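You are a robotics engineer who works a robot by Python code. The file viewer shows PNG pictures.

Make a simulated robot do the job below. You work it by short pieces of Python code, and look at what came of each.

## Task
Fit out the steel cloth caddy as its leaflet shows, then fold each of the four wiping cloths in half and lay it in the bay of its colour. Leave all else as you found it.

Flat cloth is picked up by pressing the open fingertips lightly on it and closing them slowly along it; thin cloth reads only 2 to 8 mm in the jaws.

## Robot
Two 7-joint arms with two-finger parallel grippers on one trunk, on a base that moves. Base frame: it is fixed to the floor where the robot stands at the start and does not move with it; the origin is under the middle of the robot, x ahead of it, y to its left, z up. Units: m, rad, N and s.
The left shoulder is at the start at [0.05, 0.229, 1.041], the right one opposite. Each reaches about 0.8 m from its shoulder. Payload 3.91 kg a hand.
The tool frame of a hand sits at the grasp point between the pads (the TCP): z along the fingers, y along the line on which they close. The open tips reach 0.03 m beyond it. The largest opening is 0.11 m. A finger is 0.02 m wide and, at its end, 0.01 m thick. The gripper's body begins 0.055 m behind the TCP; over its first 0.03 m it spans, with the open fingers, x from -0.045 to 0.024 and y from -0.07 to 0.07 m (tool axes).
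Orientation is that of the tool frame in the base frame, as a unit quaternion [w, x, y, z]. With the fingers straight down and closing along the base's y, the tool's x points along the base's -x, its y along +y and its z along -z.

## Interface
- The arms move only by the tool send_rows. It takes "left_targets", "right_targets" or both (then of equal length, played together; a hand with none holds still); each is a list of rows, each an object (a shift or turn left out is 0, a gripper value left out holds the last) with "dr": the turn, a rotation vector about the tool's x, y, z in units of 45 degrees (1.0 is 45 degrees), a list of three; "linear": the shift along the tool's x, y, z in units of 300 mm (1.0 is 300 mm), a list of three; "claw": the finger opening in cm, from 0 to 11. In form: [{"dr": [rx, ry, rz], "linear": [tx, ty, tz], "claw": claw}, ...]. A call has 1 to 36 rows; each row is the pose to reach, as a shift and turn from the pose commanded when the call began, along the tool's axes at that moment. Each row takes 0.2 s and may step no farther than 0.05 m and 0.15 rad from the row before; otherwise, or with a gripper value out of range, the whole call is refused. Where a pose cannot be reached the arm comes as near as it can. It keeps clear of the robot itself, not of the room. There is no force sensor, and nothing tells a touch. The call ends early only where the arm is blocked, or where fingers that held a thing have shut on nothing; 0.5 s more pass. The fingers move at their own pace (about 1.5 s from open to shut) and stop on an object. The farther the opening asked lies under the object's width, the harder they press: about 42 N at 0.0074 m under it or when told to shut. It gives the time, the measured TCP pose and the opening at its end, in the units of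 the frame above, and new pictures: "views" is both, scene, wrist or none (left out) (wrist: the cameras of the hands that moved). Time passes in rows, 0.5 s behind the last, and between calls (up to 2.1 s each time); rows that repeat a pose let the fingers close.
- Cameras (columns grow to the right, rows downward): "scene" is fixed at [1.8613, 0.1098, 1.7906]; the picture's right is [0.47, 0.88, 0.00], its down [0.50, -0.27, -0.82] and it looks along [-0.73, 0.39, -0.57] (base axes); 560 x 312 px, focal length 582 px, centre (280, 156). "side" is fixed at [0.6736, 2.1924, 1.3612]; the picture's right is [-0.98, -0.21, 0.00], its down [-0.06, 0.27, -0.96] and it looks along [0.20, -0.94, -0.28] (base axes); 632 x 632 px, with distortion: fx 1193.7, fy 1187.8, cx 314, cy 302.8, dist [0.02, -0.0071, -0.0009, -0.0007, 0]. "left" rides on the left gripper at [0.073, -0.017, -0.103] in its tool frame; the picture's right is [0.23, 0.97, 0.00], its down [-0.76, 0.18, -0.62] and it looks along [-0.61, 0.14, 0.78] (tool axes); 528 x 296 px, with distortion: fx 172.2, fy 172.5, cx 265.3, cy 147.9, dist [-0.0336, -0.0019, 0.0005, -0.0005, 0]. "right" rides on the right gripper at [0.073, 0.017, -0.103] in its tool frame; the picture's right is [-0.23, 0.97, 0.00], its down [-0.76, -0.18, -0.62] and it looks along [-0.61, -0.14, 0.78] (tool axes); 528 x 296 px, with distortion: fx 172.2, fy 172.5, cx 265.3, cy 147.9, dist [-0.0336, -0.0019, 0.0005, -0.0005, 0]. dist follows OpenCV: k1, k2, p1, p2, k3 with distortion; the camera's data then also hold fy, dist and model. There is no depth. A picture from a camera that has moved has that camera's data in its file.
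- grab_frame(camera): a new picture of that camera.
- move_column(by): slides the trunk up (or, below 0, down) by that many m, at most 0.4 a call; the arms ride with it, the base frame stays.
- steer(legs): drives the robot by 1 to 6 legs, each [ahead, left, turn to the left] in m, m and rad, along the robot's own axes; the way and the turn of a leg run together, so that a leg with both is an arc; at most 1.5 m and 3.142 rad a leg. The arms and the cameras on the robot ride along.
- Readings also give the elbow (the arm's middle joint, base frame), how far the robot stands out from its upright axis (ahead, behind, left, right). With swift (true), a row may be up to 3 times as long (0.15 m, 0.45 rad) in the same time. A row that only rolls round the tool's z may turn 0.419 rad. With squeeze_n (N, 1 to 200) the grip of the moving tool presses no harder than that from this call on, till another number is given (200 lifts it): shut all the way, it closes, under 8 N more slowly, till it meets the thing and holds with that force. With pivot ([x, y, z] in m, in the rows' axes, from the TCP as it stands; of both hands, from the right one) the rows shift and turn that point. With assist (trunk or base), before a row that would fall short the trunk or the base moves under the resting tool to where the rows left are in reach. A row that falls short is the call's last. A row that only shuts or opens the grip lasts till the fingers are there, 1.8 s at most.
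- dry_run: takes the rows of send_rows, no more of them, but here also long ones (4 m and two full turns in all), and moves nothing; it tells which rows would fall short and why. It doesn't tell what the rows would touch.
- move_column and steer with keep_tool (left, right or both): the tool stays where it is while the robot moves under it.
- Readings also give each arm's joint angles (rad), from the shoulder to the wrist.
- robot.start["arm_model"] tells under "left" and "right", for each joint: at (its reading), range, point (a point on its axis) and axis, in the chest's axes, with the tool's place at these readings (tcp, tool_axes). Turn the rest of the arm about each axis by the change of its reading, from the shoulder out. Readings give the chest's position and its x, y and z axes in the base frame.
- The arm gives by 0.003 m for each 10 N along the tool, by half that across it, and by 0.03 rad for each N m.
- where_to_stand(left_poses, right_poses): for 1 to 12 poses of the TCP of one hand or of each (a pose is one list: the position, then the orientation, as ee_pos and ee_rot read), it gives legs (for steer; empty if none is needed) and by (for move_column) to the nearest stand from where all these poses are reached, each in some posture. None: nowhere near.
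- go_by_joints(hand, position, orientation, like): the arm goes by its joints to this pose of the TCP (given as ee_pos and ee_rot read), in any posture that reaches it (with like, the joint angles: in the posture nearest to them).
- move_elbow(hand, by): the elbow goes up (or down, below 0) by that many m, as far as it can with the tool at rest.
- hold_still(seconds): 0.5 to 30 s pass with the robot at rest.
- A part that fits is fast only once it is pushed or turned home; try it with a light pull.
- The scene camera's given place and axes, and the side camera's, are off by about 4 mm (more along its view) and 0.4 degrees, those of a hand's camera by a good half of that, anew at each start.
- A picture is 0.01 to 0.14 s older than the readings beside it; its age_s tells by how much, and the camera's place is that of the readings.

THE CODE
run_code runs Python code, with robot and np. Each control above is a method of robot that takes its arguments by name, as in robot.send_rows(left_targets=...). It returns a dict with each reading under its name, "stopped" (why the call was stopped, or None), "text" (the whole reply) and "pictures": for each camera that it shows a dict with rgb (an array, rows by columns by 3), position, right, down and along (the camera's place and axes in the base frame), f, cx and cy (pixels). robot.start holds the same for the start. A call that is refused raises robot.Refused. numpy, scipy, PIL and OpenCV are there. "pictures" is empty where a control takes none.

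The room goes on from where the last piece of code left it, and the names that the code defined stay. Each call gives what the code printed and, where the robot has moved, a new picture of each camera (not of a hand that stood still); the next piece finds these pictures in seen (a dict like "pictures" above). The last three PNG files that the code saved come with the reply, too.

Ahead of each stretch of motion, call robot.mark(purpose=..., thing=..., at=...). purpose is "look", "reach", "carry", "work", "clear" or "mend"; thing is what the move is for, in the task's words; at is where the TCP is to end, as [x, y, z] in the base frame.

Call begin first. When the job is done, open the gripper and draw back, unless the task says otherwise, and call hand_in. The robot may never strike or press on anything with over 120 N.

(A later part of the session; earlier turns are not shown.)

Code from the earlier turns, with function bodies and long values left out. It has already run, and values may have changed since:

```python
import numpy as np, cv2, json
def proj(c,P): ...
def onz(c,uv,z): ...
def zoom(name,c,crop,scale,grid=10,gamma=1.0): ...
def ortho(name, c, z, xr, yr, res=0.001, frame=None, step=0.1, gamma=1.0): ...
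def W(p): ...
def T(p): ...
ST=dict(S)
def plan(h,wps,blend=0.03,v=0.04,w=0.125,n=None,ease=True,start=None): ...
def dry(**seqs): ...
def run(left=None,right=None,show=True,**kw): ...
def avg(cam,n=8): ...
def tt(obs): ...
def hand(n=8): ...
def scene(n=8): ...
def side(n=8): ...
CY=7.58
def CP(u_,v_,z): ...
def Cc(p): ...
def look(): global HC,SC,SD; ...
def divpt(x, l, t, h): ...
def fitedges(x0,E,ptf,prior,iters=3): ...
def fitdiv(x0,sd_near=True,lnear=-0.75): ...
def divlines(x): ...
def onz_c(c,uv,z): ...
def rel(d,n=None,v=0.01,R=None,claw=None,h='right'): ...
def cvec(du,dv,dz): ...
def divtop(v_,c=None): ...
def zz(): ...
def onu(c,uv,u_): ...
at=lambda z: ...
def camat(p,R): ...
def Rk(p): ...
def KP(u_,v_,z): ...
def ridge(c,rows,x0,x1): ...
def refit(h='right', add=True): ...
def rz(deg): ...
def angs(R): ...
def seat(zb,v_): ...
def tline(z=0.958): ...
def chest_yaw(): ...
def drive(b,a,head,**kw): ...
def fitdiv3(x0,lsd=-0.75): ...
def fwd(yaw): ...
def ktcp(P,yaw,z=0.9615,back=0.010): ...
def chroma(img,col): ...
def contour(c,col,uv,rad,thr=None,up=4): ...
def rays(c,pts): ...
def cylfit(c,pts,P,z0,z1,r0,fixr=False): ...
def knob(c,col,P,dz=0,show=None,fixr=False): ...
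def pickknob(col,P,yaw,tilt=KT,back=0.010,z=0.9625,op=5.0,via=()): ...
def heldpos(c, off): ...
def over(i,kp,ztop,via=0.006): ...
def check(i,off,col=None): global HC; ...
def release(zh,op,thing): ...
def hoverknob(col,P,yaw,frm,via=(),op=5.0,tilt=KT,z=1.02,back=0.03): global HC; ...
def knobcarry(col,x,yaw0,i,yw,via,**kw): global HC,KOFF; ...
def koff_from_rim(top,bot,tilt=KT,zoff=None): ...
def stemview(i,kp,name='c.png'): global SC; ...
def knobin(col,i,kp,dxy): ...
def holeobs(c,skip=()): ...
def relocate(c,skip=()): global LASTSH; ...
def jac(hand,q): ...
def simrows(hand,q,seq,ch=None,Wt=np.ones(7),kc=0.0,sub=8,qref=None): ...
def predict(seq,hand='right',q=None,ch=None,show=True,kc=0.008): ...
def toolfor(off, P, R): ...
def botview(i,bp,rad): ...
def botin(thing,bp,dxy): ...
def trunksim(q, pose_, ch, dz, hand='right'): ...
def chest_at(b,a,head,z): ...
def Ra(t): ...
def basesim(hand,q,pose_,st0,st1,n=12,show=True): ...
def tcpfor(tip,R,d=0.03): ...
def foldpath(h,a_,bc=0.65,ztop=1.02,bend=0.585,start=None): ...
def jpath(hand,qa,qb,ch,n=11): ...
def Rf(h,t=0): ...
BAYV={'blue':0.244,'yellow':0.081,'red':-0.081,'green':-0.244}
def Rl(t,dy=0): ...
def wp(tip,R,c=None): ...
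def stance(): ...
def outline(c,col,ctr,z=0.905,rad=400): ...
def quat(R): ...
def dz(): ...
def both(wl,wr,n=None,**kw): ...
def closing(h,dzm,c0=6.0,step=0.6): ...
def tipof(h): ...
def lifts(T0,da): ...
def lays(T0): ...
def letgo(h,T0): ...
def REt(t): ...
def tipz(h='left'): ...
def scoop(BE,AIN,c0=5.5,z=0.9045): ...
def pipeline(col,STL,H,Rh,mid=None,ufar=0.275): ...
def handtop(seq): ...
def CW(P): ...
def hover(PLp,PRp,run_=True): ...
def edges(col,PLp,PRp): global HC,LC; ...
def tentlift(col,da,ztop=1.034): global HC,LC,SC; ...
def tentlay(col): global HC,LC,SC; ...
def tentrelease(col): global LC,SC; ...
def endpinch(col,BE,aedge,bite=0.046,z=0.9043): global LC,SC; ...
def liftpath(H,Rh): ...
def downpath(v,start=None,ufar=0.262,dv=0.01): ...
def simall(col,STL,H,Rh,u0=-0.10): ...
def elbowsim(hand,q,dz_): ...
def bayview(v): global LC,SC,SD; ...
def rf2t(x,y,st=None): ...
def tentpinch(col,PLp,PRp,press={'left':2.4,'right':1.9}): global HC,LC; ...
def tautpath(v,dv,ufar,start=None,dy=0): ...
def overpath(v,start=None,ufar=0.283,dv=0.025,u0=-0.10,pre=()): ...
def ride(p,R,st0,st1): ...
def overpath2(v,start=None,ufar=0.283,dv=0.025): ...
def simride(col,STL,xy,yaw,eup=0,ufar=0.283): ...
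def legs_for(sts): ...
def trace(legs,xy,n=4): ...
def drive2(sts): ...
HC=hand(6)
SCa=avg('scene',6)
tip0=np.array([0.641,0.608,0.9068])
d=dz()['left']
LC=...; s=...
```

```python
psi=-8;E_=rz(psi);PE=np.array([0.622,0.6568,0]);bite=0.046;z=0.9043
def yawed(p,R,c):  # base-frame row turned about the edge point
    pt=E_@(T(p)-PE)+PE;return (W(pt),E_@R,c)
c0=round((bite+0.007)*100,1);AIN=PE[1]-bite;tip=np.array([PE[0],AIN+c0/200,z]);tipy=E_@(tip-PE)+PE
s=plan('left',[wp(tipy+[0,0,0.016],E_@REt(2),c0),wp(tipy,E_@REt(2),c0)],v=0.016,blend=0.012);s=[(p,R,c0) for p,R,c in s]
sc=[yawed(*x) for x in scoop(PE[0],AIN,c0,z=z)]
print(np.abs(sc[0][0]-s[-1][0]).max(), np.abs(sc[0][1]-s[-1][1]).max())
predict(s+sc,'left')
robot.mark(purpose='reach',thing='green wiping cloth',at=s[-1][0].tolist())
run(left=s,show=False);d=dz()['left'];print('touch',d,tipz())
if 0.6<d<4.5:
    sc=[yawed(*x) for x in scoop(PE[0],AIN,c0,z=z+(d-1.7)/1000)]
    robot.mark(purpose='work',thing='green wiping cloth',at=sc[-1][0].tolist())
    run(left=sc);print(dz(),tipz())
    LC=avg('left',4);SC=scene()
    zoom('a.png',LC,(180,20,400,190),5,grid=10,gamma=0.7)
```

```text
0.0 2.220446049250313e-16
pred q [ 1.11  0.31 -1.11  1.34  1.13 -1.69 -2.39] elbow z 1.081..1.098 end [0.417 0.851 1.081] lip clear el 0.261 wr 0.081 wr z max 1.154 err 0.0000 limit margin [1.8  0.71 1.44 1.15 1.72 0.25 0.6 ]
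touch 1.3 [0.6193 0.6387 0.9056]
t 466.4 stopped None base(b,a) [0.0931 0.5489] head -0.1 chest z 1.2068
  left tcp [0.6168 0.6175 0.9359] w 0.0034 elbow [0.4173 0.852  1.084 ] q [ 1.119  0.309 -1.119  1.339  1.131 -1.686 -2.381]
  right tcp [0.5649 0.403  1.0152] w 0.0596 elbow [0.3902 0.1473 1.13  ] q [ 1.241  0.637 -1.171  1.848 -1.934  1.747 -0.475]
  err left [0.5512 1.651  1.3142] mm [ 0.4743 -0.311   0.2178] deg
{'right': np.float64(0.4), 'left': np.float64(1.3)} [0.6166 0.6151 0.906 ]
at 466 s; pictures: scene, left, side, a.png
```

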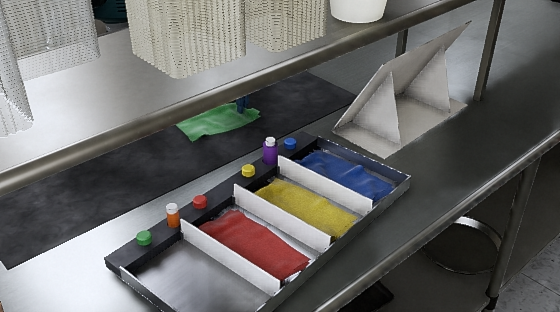

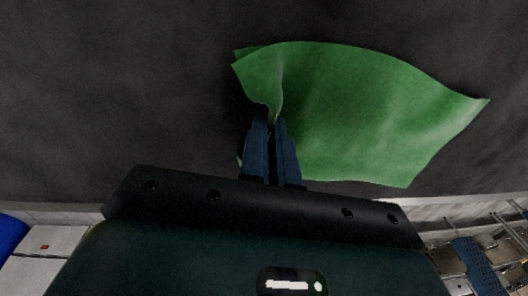

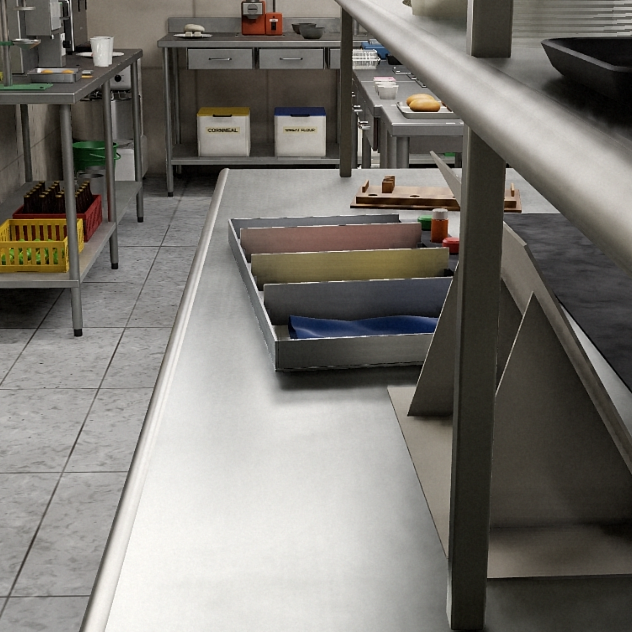

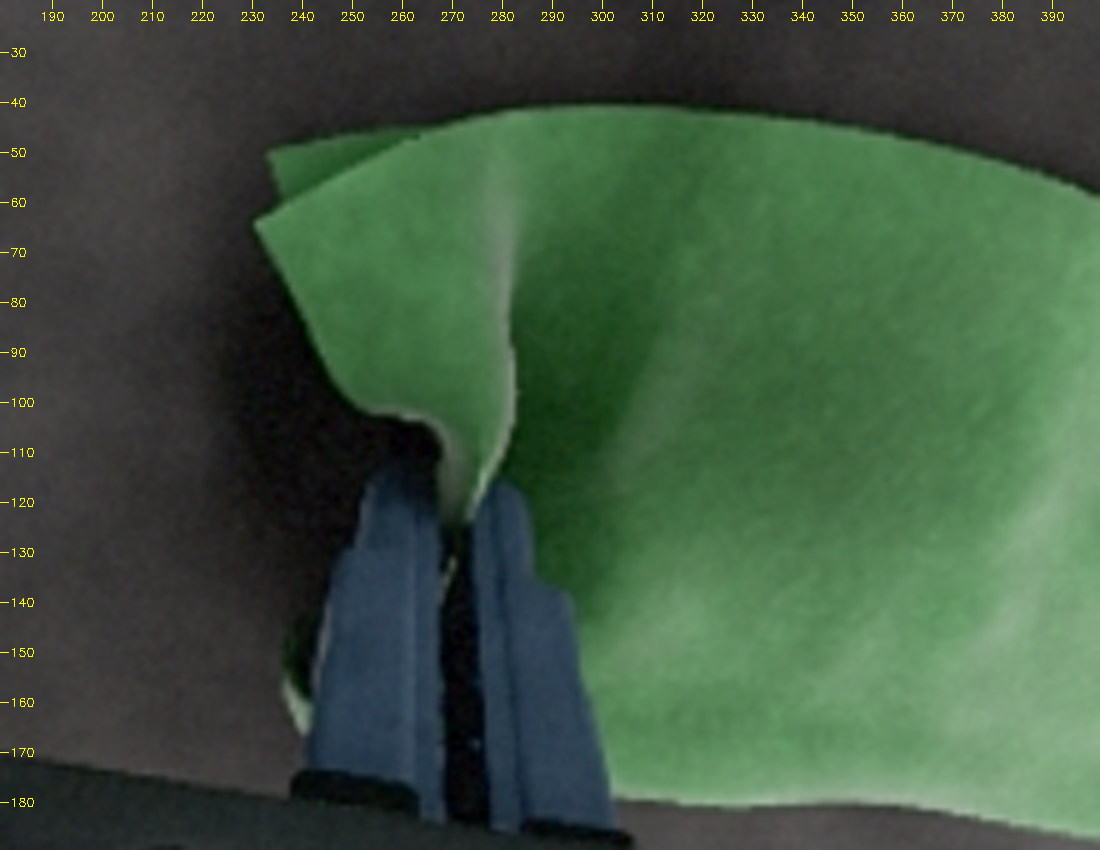

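```python
print([ (k,ST[k]) for k in ST if 'out' in k or 'stand' in k or 'reach' in k or 'chest' in k])
print(ST['text'][:1500] if 'text' in ST else '')
v=BAYV['green'];print(CP(0.283,v+0.025,1.152),CP(0.07,v,0.93),CP(-0.125,v-0.17,1.168), CP(0.283,0.106,1.152),CP(0.283,-0.06,1.152))
for STL in [(0.18,0.10,-57,1.2068),(0.18,0.14,-63,1.2068),(0.18,0.10,-63,1.2068),(0.18,0.18,-63,1.2068),(0.18,0.14,-70,1.2068),(0.20,0.14,-70,1.2068)]:
    print(STL);simride('green',STL,(0.64,0.15),15,0)
```

```text
[('stands out', [0.63, 0.3, 0.38, 0.46]), ('chest position', [-0.0359, 0.5532, 1.2068]), ('chest axes', [[0.9736, 0.2281, 0.0003], [-0.2281, 0.9736, -0.0004], [-0.0003, 0.0003, 1.0]]), ("left joints allow a turn about the tool's z of", [0.698, -5.585]), ("right joints allow a turn about the tool's z of", [3.491, -2.618])]
t: 0.0
left_ee_pos: [0.301, 0.4322, 1.1197]
left_ee_rot: [-0.002, 0.0, 1.0, -0.001]
left_gripper_width: 0.11
left_joint angles: [0.291, 2.33, -0.017, 1.752, 2.358, -1.726, 0.12]
left_elbow: [0.0081, 0.454, 1.2509]
right_ee_pos: [0.4135, 0.0602, 1.0801]
right_ee_rot: [0.003, 0.002, 1.0, 0.004]
right_gripper_width: 0.11
right_joint angles: [2.197, 0.024, -1.662, 1.258, 2.187, -1.688, 1.25]
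right_elbow: [0.3021, -0.2169, 1.2211]
trunk travel left (down, up): [-0.261, 0.242]
robot x, y, heading: [0.0011, -0.0015, 0.001]
stands out: [0.46, 0.3, 0.52, 0.3]
chest position: [0.0001, 0.0001, 1.0405]
chest axes: [[1.0, 0.0, 0.0], [0.0, 1.0, 0.0], [0.0, 0.0, 1.0]]
[1.2261 0.1432 1.152 ] [1.0183 0.0904 0.93  ] [ 0.8473 -0.1037  1.168 ] [1.1834 0.4654 1.152 ] [1.2052 0.3009 1.152 ]
(0.18, 0.1, -57, 1.2068)
pred q [ 0.8   0.26 -0.71  1.83 -0.48 -1.36 -0.67] elbow z 1.006..1.083 end [0.371 0.842 1.007] lip clear el 0.274 wr 0.067 wr z max 1.220 err 0.0001 limit margin [1.74 0.66 1.48 0.5  1.61 0.33 0.66]
 hand at L [ 0.654 -0.355  1.158]
pred q [ 1.34  0.91 -0.31  0.18 -0.78 -0.3  -0.29] elbow z 1.000..1.180 end [0.707 0.152 1.18 ] lip clear el 0.028 wr 0.042 wr z max 1.173 err 0.0032 limit margin [0.94 0.68 1.87 0.15 2.08 0.56 2.33]
pred q [ 1.07  0.89 -0.12  0.49  0.45 -1.56 -1.17] elbow z 1.084..1.167 end [0.699 0.161 1.13 ] lip clear el 0.041 wr 0.182 wr z max 1.177 err 0.0000 limit margin [1.55 1.29 2.31 0.23 2.19 0.42 1.84]
pred q [ 1.14  0.83 -0.14  0.2   0.16 -0.81 -1.1 ] elbow z 1.122..1.141 end [0.699 0.14  1.136] lip clear el 0.067 wr 0.241 wr z max 1.164 err 0.0066 limit margin [1.81 1.24 2.35 0.16 2.41 0.42 1.87]
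 shelf 0.034 0.019 0.037 30
(0.18, 0.14, -63, 1.2068)
pred q [ 0.8   0.26 -0.71  1.83 -0.48 -1.36 -0.67] elbow z 1.006..1.083 end [0.371 0.842 1.007] lip clear el 0.274 wr 0.067 wr z max 1.220 err 0.0001 limit margin [1.74 0.66 1.48 0.5  1.61 0.33 0.66]
 hand at L [ 0.604 -0.362  1.158]
pred q [ 1.2   1.01 -0.23  0.3  -0.66 -0.38 -0.37] elbow z 0.999..1.164 end [0.713 0.17  1.164] lip clear el 0.045 wr 0.042 wr z max 1.173 err 0.0000 limit margin [0.86 0.68 1.87 0.27 2.2  0.53 2.33]
pred q [ 0.95  0.98 -0.08  0.56  0.52 -1.59 -1.1 ] elbow z 1.093..1.147 end [0.705 0.18  1.123] lip clear el 0.061 wr 0.182 wr z max 1.177 err 0.0000 limit margin [1.4  1.38 2.39 0.39 2.31 0.41 1.9 ]
pred q [ 1.15  0.9  -0.23  0.13  0.24 -0.79 -1.06] elbow z 1.116..1.144 end [0.706 0.143 1.144] lip clear el 0.064 wr 0.241 wr z max 1.164 err 0.0020 limit margin [1.82 1.31 2.33 0.1  2.34 0.4  1.93]
 shelf 0.034 0.019 0.037 31
(0.18, 0.1, -63, 1.2068)
pred q [ 0.8   0.26 -0.71  1.83 -0.48 -1.36 -0.67] elbow z 1.006..1.083 end [0.371 0.842 1.007] lip clear el 0.274 wr 0.067 wr z max 1.220 err 0.0001 limit margin [1.74 0.66 1.48 0.5  1.61 0.33 0.66]
 hand at L [ 0.604 -0.402  1.158]
pred q [ 1.04  1.09 -0.16  0.42 -0.46 -0.38 -0.5 ] elbow z 0.997..1.150 end [0.712 0.162 1.15 ] lip clear el 0.058 wr 0.043 wr z max 1.173 err 0.0000 limit margin [0.7  0.68 1.87 0.29 2.38 0.51 2.32]
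pred q [ 0.81  1.09 -0.11  0.65  0.71 -1.58 -1.1 ] elbow z 1.112..1.140 end [0.705 0.178 1.121] lip clear el 0.068 wr 0.182 wr z max 1.177 err 0.0000 limit margin [1.13 1.32 2.36 0.47 2.12 0.42 1.91]
pred q [ 0.92  1.01 -0.22  0.36  0.43 -0.86 -1.06] elbow z 1.113..1.123 end [0.705 0.148 1.119] lip clear el 0.085 wr 0.241 wr z max 1.164 err 0.0000 limit margin [1.72 1.41 2.34 0.33 2.16 0.41 1.94]
 shelf 0.034 0.019 0.037 32
(0.18, 0.18, -63, 1.2068)
pred q [ 0.8   0.26 -0.71  1.83 -0.48 -1.36 -0.67] elbow z 1.006..1.083 end [0.371 0.842 1.007] lip clear el 0.274 wr 0.067 wr z max 1.220 err 0.0001 limit margin [1.74 0.66 1.48 0.5  1.61 0.33 0.66]
 hand at L [ 0.604 -0.322  1.158]
pred q [ 1.28  0.92 -0.18  0.25 -0.86 -0.41 -0.3 ] elbow z 1.002..1.170 end [0.71  0.184 1.17 ] lip clear el 0.038 wr 0.042 wr z max 1.173 err 0.0057 limit margin [1.09 0.68 1.87 0.22 2.01 0.55 2.33]
pred q [ 1.13  0.84  0.14  0.4   0.14 -1.54 -1.15] elbow z 1.062..1.178 end [0.702 0.171 1.137] lip clear el 0.030 wr 0.182 wr z max 1.177 err 0.0010 limit margin [1.61 1.23 2.32 0.14 1.96 0.4  1.85]
pred q [ 1.08  0.81  0.17  0.28 -0.14 -0.88 -1.03] elbow z 1.124..1.146 end [0.698 0.169 1.124] lip clear el 0.062 wr 0.241 wr z max 1.164 err 0.0119 limit margin [1.79 1.21 2.4  0.19 2.72 0.42 1.87]
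 shelf 0.034 0.019 0.037 30
(0.18, 0.14, -70, 1.2068)
pred q [ 0.8   0.26 -0.71  1.83 -0.48 -1.36 -0.67] elbow z 1.006..1.083 end [0.371 0.842 1.007] lip clear el 0.274 wr 0.067 wr z max 1.220 err 0.0001 limit margin [1.74 0.66 1.48 0.5  1.61 0.33 0.66]
 hand at L [ 0.54  -0.41   1.158]
pred q [ 0.81  1.21 -0.05  0.51 -0.38 -0.45 -0.45] elbow z 0.997..1.145 end [0.716 0.182 1.145] lip clear el 0.064 wr 0.042 wr z max 1.173 err 0.0000 limit margin [0.63 0.68 1.81 0.28 2.36 0.47 2.32]
pred q [ 0.59  1.18  0.05  0.7   0.78 -1.59 -1.04] elbow z 1.104..1.138 end [0.71  0.193 1.121] lip clear el 0.071 wr 0.182 wr z max 1.177 err 0.0000 limit margin [0.86 1.29 2.03 0.55 2.06 0.42 1.96]
pred q [ 0.7   1.11 -0.09  0.45  0.47 -0.9  -0.99] elbow z 1.111..1.124 end [0.708 0.166 1.113] lip clear el 0.084 wr 0.241 wr z max 1.164 err 0.0000 limit margin [1.48 1.36 2.48 0.42 2.08 0.42 2.  ]
 shelf 0.034 0.019 0.037 34
(0.2, 0.14, -70, 1.2068)
pred q [ 0.8   0.26 -0.71  1.83 -0.48 -1.36 -0.67] elbow z 1.006..1.083 end [0.371 0.842 1.007] lip clear el 0.274 wr 0.067 wr z max 1.220 err 0.0001 limit margin [1.74 0.66 1.48 0.5  1.61 0.33 0.66]
 hand at L [ 0.56  -0.41   1.158]
pred q [ 0.42  1.26  0.13  0.77 -0.23 -0.59 -0.4 ] elbow z 0.995..1.131 end [0.729 0.22  1.131] lip clear el 0.080 wr 0.043 wr z max 1.173 err 0.0000 limit margin [0.62 0.68 1.79 0.23 2.35 0.43 2.32]
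pred q [ 0.34  1.17  0.24  0.89  0.81 -1.64 -0.95] elbow z 1.086..1.128 end [0.722 0.217 1.104] lip clear el 0.082 wr 0.182 wr z max 1.177 err 0.0000 limit margin [0.8  1.3  1.93 0.78 2.05 0.36 2.05]
pred q [ 0.39  1.12  0.11  0.73  0.48 -1.01 -0.87] elbow z 1.092..1.109 end [0.719 0.202 1.092] lip clear el 0.100 wr 0.241 wr z max 1.164 err 0.0000 limit margin [1.25 1.37 2.3  0.7  2.06 0.36 2.07]
 shelf 0.034 0.019 0.037 33
at 466 s; pictures: none, as the robot has not moved
```

```python
SD=side()
zoom('a.png',SD,(335,160,535,225),5,gamma=0.8)
for uv,z in [((351,207),0.898),((521,212),0.898),((515,188),0.915),((362,183),0.915),((388,193),0.915),((425,200),0.915)]:
    print(uv,T(onz(SD,uv,z)).round(3))
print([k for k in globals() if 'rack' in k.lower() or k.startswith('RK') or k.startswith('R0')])
```

```text
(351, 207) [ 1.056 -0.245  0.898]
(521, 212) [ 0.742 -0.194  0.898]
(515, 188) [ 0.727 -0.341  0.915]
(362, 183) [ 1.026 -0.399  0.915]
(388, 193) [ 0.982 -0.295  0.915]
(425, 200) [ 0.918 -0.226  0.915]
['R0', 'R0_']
at 466 s; pictures: a.png
```

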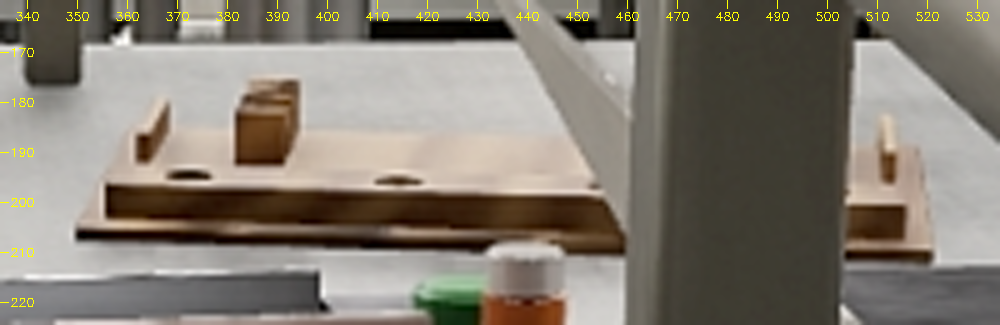

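```python
STL=(0.183,0.10,-64,1.2068)
T0=tipof('left');H=np.r_[rf2t(0.635,0.165),1.158]
s1=plan('left',[wp(T0+[0,-0.02,0.07],Rl(20,-99),0),wp(T0+[0.015,-0.05,0.19],Rl(55,-66),0),wp(H,Rl(86,15-CY),0)],v=0.03,blend=0.03);Q=predict(s1,'left')
p,R=ride(s1[-1][0],s1[-1][1],stance(),STL);ch2=chest_at(*STL);print(' hand at L',T(p+0.03*R[:,2]).round(3),len(s1),handtop(s1))
s2=overpath2(v,(p,R,0));Q=predict(s2,'left',q=Q[-1],ch=ch2)
sa,sb,_=tautpath(v,0.025,0.283,s2[-1]);Q=predict(sa+sb,'left',q=Q[-1],ch=ch2)
sts=[(0.115,0.33,-30),STL[:3]];trace(legs_for(sts),(0.635,0.165))
robot.mark(purpose='carry',thing='green wiping cloth',at=W(tcpfor(CP(0.073,v,0.93),Rl(8))).tolist())
run(left=s1);refit('left')
LC=avg('left',3);SC=scene();SD=side()
zoom('a.png',LC,(0,0,300,200),4,gamma=0.6)
zoom('b.png',SC,(220,50,320,150),8,gamma=0.7)
```

```text
pred q [ 0.77  0.28 -0.66  1.87 -0.47 -1.34 -0.7 ] elbow z 1.000..1.086 end [0.363 0.849 1.001] lip clear el 0.273 wr 0.061 wr z max 1.220 err 0.0001 limit margin [1.71 0.68 1.49 0.48 1.57 0.33 0.64]
 hand at L [ 0.61  -0.398  1.158] 22 0.037
pred q [ 0.93  1.12 -0.09  0.51 -0.39 -0.41 -0.53] elbow z 0.992..1.142 end [0.714 0.17  1.142] lip clear el 0.067 wr 0.042 wr z max 1.173 err 0.0000 limit margin [0.69 0.7  1.91 0.26 2.38 0.52 2.3 ]
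pred q [ 0.72  1.12 -0.05  0.7   0.73 -1.6  -1.08] elbow z 1.109..1.134 end [0.707 0.183 1.117] lip clear el 0.075 wr 0.182 wr z max 1.177 err 0.0000 limit margin [1.03 1.33 2.24 0.54 2.1  0.41 1.93]
  base 0.109 0.496 -8 hand [0.76  0.576]
  base 0.118 0.441 -15 hand [0.774 0.436]
  base 0.120 0.385 -23 hand [0.77  0.295]
  base 0.115 0.330 -30 hand [0.747 0.155]
  base 0.145 0.277 -38 hand [0.744 0.011]
  base 0.166 0.220 -47 hand [ 0.72  -0.132]
  base 0.179 0.161 -55 hand [ 0.675 -0.269]
  base 0.183 0.100 -64 hand [ 0.61  -0.398]
t 471.2 stopped None base(b,a) [0.0931 0.5489] head -0.1 chest z 1.2068
  left tcp [0.6986 0.7051 1.1604] w 0.0031 elbow [0.3603 0.8417 0.9961] q [ 0.747  0.257 -0.635  1.876 -0.485 -1.332 -0.73 ]
  right tcp [0.5651 0.4026 1.0149] w 0.0596 elbow [0.3902 0.1473 1.13  ] q [ 1.241  0.637 -1.171  1.848 -1.934  1.747 -0.475]
  err left [-0.708  -0.36    0.3073] mm [ 0.069 -0.095  0.188] deg
at 472 s; pictures: scene, left, side, a.png, b.png
```

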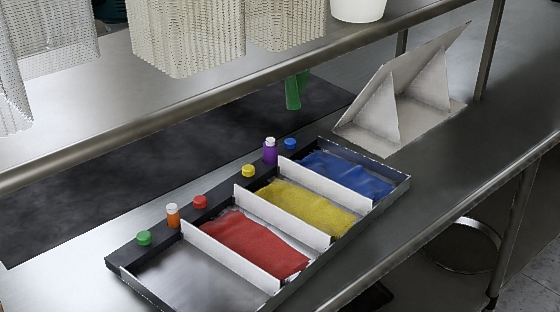

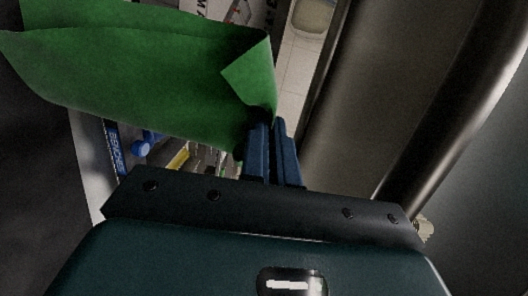

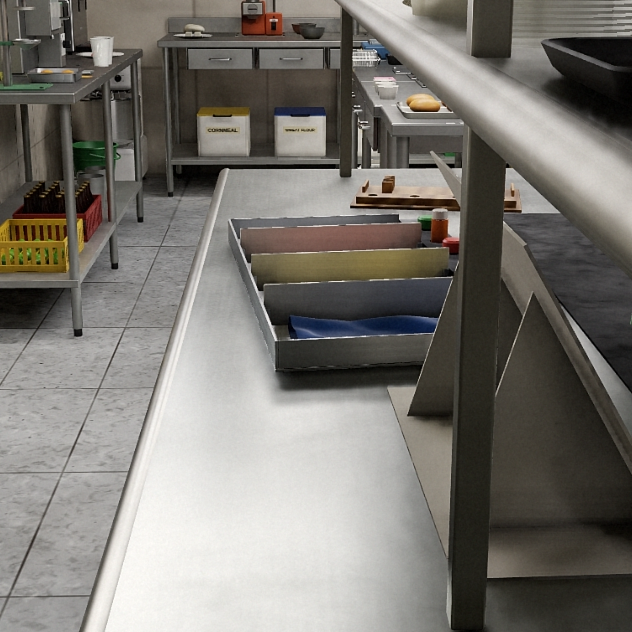

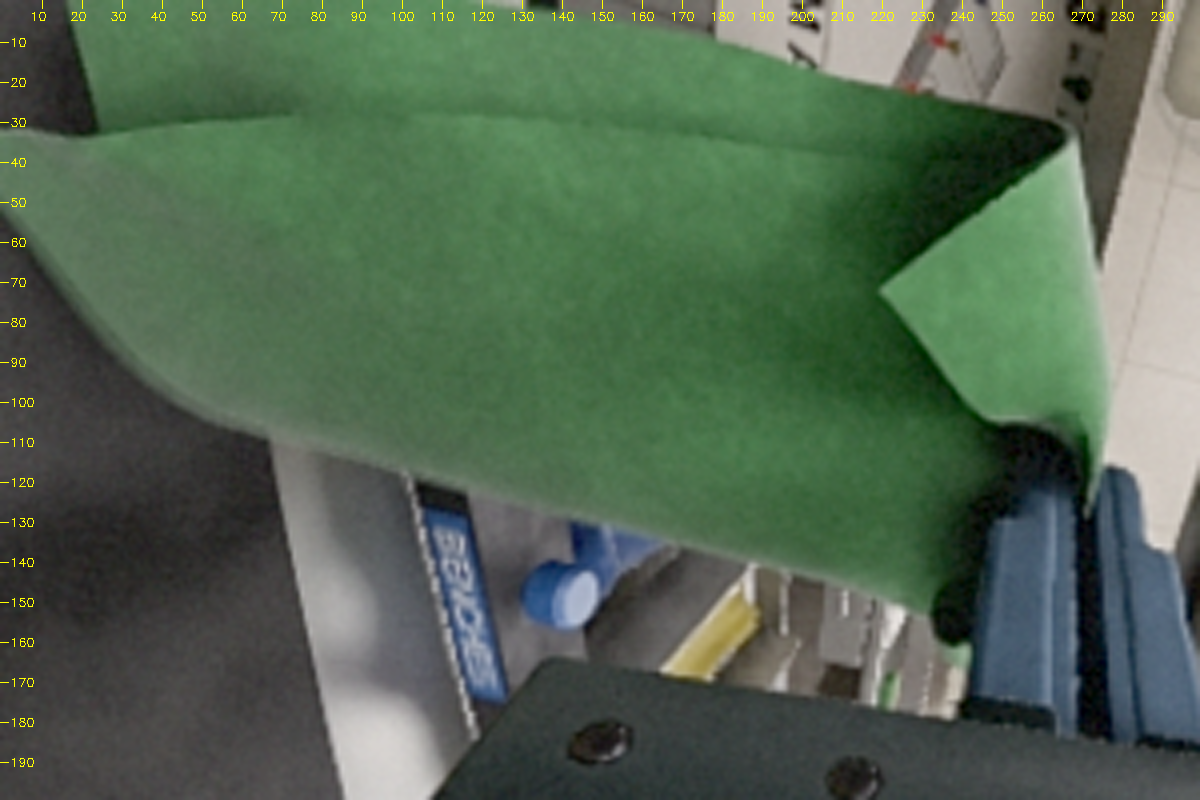

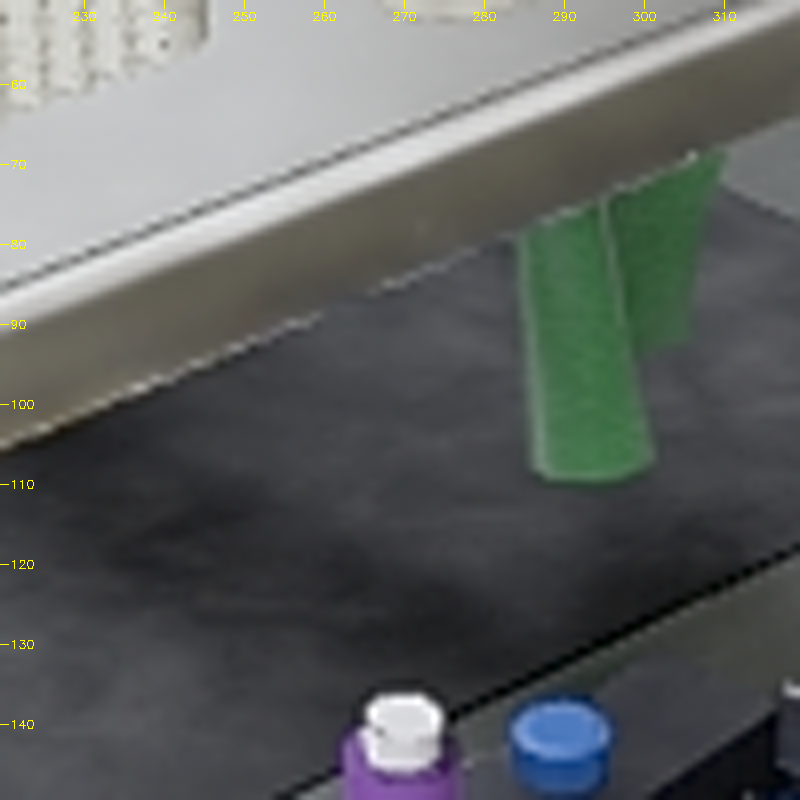

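```python
r=drive2(sts);print(r['stopped'])
refit('left')
s2=overpath2(v);Q=predict(s2,'left');print(handtop(s2),len(s2));dry(left=s2)
sa,sb,_=tautpath(v,0.025,0.283,s2[-1]);Q=predict(sa+sb,'left',q=Q[-1])
```

```text
t 476.6 stopped None base(b,a) [0.1877 0.0963] head -61.9 chest z 1.2069
  left tcp [ 0.617  -0.3596  1.1605] w 0.0031 elbow [0.5771 0.0032 0.9961] q [ 0.745  0.258 -0.637  1.878 -0.485 -1.328 -0.731]
  right tcp [ 0.2876 -0.3858  1.0147] w 0.0596 elbow [-0.0208 -0.3526  1.13  ] q [ 1.241  0.637 -1.171  1.848 -1.934  1.747 -0.475]
None
pred q [ 0.92  1.08 -0.06  0.56 -0.4  -0.45 -0.56] elbow z 0.986..1.134 end [0.716 0.177 1.134] lip clear el 0.075 wr 0.042 wr z max 1.173 err 0.0000 limit margin [0.79 0.68 1.94 0.27 2.37 0.55 2.27]
0.019 31
{'left': 31} every row is in reach
pred q [ 0.75  1.06 -0.03  0.74  0.66 -1.63 -1.07] elbow z 1.095..1.126 end [0.709 0.185 1.109] lip clear el 0.083 wr 0.182 wr z max 1.177 err 0.0000 limit margin [1.18 1.4  2.32 0.59 2.19 0.38 1.93]
at 477 s; pictures: scene, right, left, side
```

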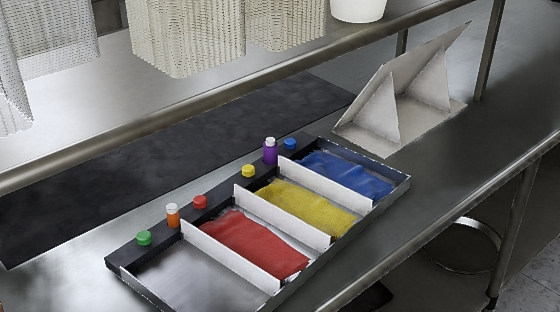

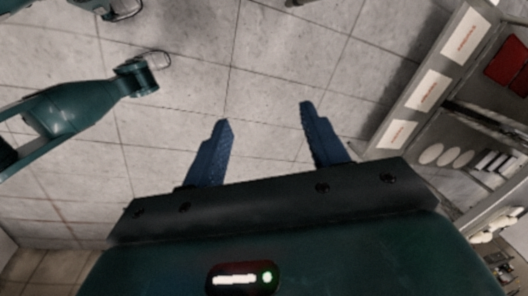

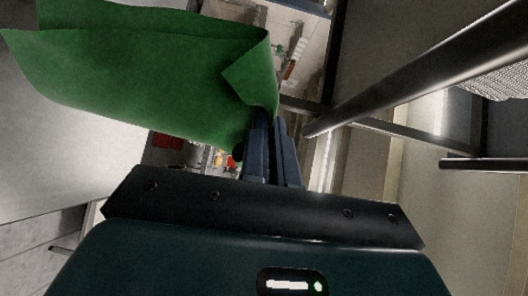

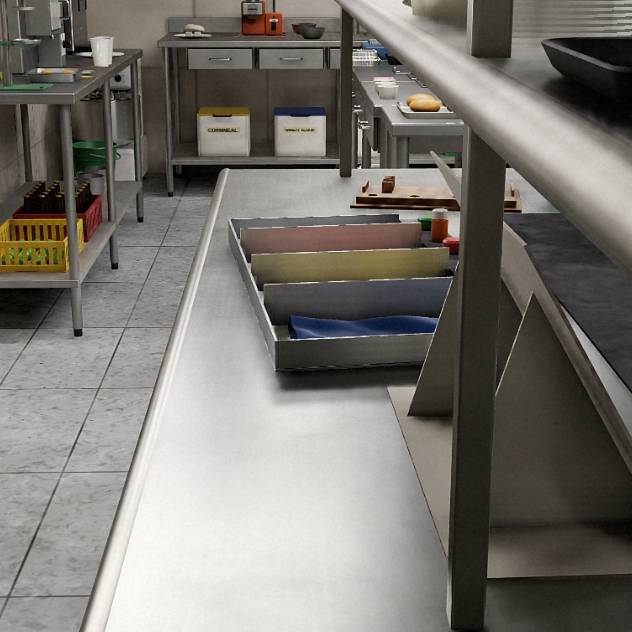

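```python
run(left=s2);refit('left')
SC=scene();SD=side();LC=avg('left',3)
u0,v0=proj(SC,W(CP(0.3,v,1.04)))[0].round().astype(int);print(u0,v0)
zoom('a.png',SC,(u0-55,170,u0+55,312),7)
u1,v1=proj(SD,W(CP(0.3,v,1.04)))[0].round().astype(int)
zoom('b.png',SD,(u1-55,v1-90,u1+55,v1+90),5,gamma=0.7)
zoom('c.png',LC,(0,0,300,200),4,gamma=0.6)
```

```text
t 485.9 stopped None base(b,a) [0.1878 0.0959] head -61.9 chest z 1.2071
  left tcp [1.1964 0.14   1.1568] w 0.0031 elbow [0.7167 0.1769 1.1331] q [ 0.918  1.077 -0.049  0.574 -0.407 -0.452 -0.564]
  right tcp [ 0.2876 -0.3861  1.015 ] w 0.0596 elbow [-0.0208 -0.3526  1.13  ] q [ 1.241  0.637 -1.171  1.848 -1.936  1.747 -0.475]
  err left [-0.0472  0.7143  2.7073] mm [-0.0249 -0.2063  0.1883] deg
244 272
at 487 s; pictures: scene, left, side, a.png, b.png, c.png
```

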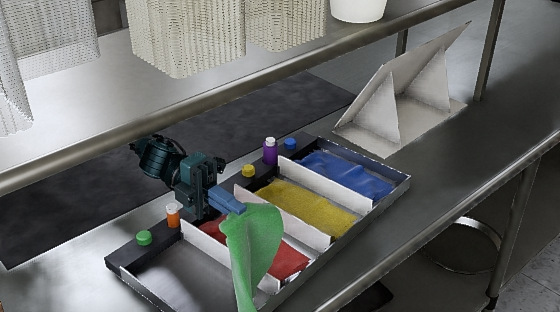

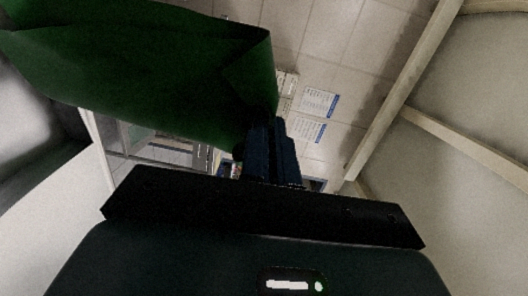

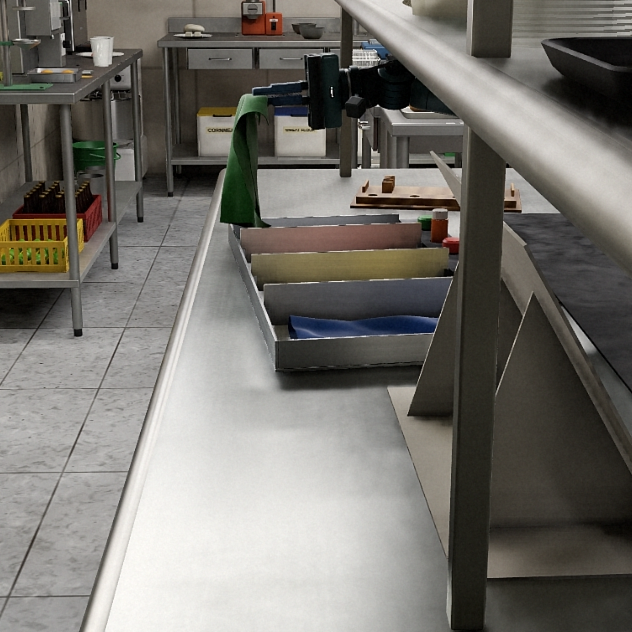

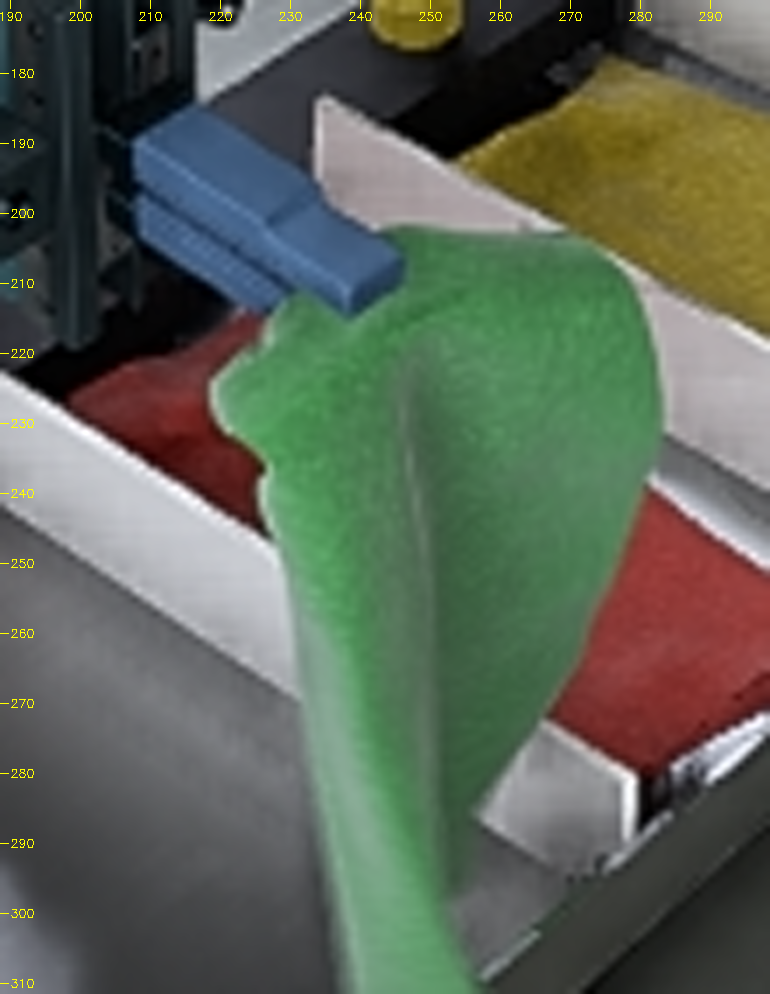

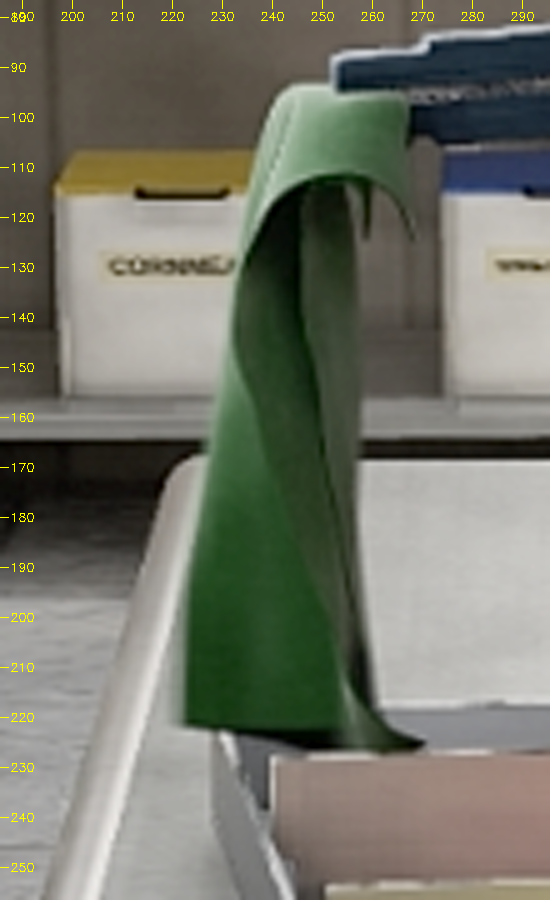

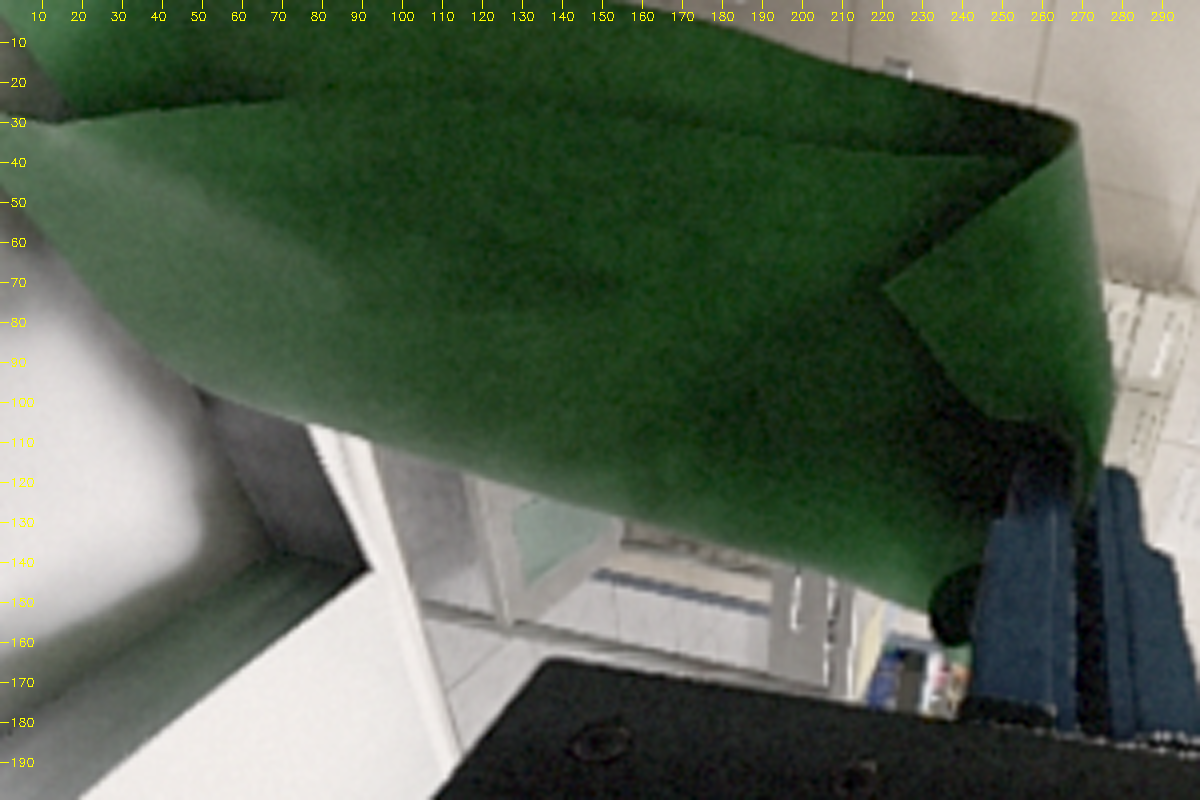

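```python
print('tip',Cc(tipof('left')))
for uv in [(270,225),(253,210),(222,221),(255,226),(268,124),(259,125)]:
    print(uv,[Cc(T(onz(SD,uv,z))).round(3).tolist() for z in((0.945,0.955,0.96,0.965) if uv[1]>200 else (1.09,1.1,1.105))])
# top layer's open edge as seen in scene and side
for a in [(283,230),(275,255),(266,272),(257,285),(253,294)]:
    best=None
    for y in range(112,226):
        x=np.interp(y,[112,120,130,142,155,170,190,205,213,220,225],[248,238,234,232,235,242,248,252,254,260,270])
        p,e=tt([(SC,a),(SD,(x,y))])
        if best is None or e[0]<best[0]: best=(e[0],y,Cc(p).round(3))
    print(a,best)
for uv in [(17,27),(2,0),(0,28),(0,48)]:
    print(uv,[Cc(T(onz(LC,uv,z))).round(3).tolist() for z in(0.935,0.945,0.955,0.965)])
```

```text
tip [ 0.2827 -0.2185  1.1543]
(270, 225) [[0.256, -0.242, 0.945], [0.261, -0.198, 0.955], [0.263, -0.176, 0.96], [0.266, -0.154, 0.965]]
(253, 210) [[0.271, -0.361, 0.945], [0.276, -0.314, 0.955], [0.278, -0.29, 0.96], [0.28, -0.267, 0.965]]
(222, 221) [[0.329, -0.283, 0.945], [0.332, -0.238, 0.955], [0.334, -0.215, 0.96], [0.336, -0.193, 0.965]]
(255, 226) [[0.28, -0.238, 0.945], [0.285, -0.195, 0.955], [0.287, -0.173, 0.96], [0.289, -0.151, 0.965]]
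(268, 124) [[0.244, -0.359, 1.09], [0.252, -0.287, 1.1], [0.256, -0.251, 1.105]]
(259, 125) [[0.26, -0.349, 1.09], [0.268, -0.278, 1.1], [0.271, -0.242, 1.105]]
(283, 230) (0.0001, 141, array([ 0.32 , -0.161,  1.094]))
(275, 255) (0.0001, 193, array([ 0.297, -0.156,  1.015]))
(266, 272) (0.0012, 213, array([ 0.289, -0.174,  0.979]))
(257, 285) (0.0047, 213, array([ 0.289, -0.203,  0.971]))
(253, 294) (0.0084, 213, array([ 0.291, -0.22 ,  0.966]))
(17, 27) [[0.295, -0.191, 0.935], [0.288, -0.189, 0.945], [0.281, -0.186, 0.955], [0.274, -0.184, 0.965]]
(2, 0) [[0.288, -0.168, 0.935], [0.281, -0.167, 0.945], [0.275, -0.166, 0.955], [0.268, -0.165, 0.965]]
(0, 28) [[0.281, -0.189, 0.935], [0.275, -0.187, 0.945], [0.268, -0.185, 0.955], [0.262, -0.183, 0.965]]
(0, 48) [[0.276, -0.203, 0.935], [0.27, -0.2, 0.945], [0.264, -0.198, 0.955], [0.258, -0.195, 0.965]]
at 487 s; pictures: none, as the robot has not moved
```

```python
s=plan('left',[wp(CP(0.281,v+0.010,1.152),Rl(86),0),wp(CP(0.275,v+0.002,1.143),Rl(85),0)],v=0.008,blend=0.005);predict(s,'left');print(len(s))
run(left=s)
SC=scene();SD=side();LC=avg('left',3)
zoom('a.png',SC,(180,180,300,312),7)
zoom('b.png',SD,(195,80,305,260),5,gamma=0.7)
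zoom('c.png',LC,(0,0,300,200),4,gamma=0.6)
```

```text
pred q [ 0.92  1.04 -0.07  0.59 -0.42 -0.5  -0.55] elbow z 1.127..1.134 end [0.715 0.166 1.127] lip clear el 0.075 wr 0.259 wr z max 1.169 err 0.0001 limit margin [1.88 1.44 2.5  0.52 2.42 1.51 2.44]
5
t 489.7 stopped None base(b,a) [0.1878 0.0959] head -61.9 chest z 1.2071
  left tcp [1.1913 0.1174 1.1469] w 0.0031 elbow [0.7146 0.1668 1.1259] q [ 0.911  1.038 -0.052  0.602 -0.435 -0.499 -0.541]
  right tcp [ 0.2876 -0.386   1.015 ] w 0.0596 elbow [-0.0208 -0.3526  1.13  ] q [ 1.241  0.637 -1.171  1.848 -1.936  1.747 -0.475]
  err left [-0.3256  1.9377  1.2853] mm [ 0.034  -0.391   0.1873] deg
at 490 s; pictures: scene, left, side, a.png, b.png, c.png
```

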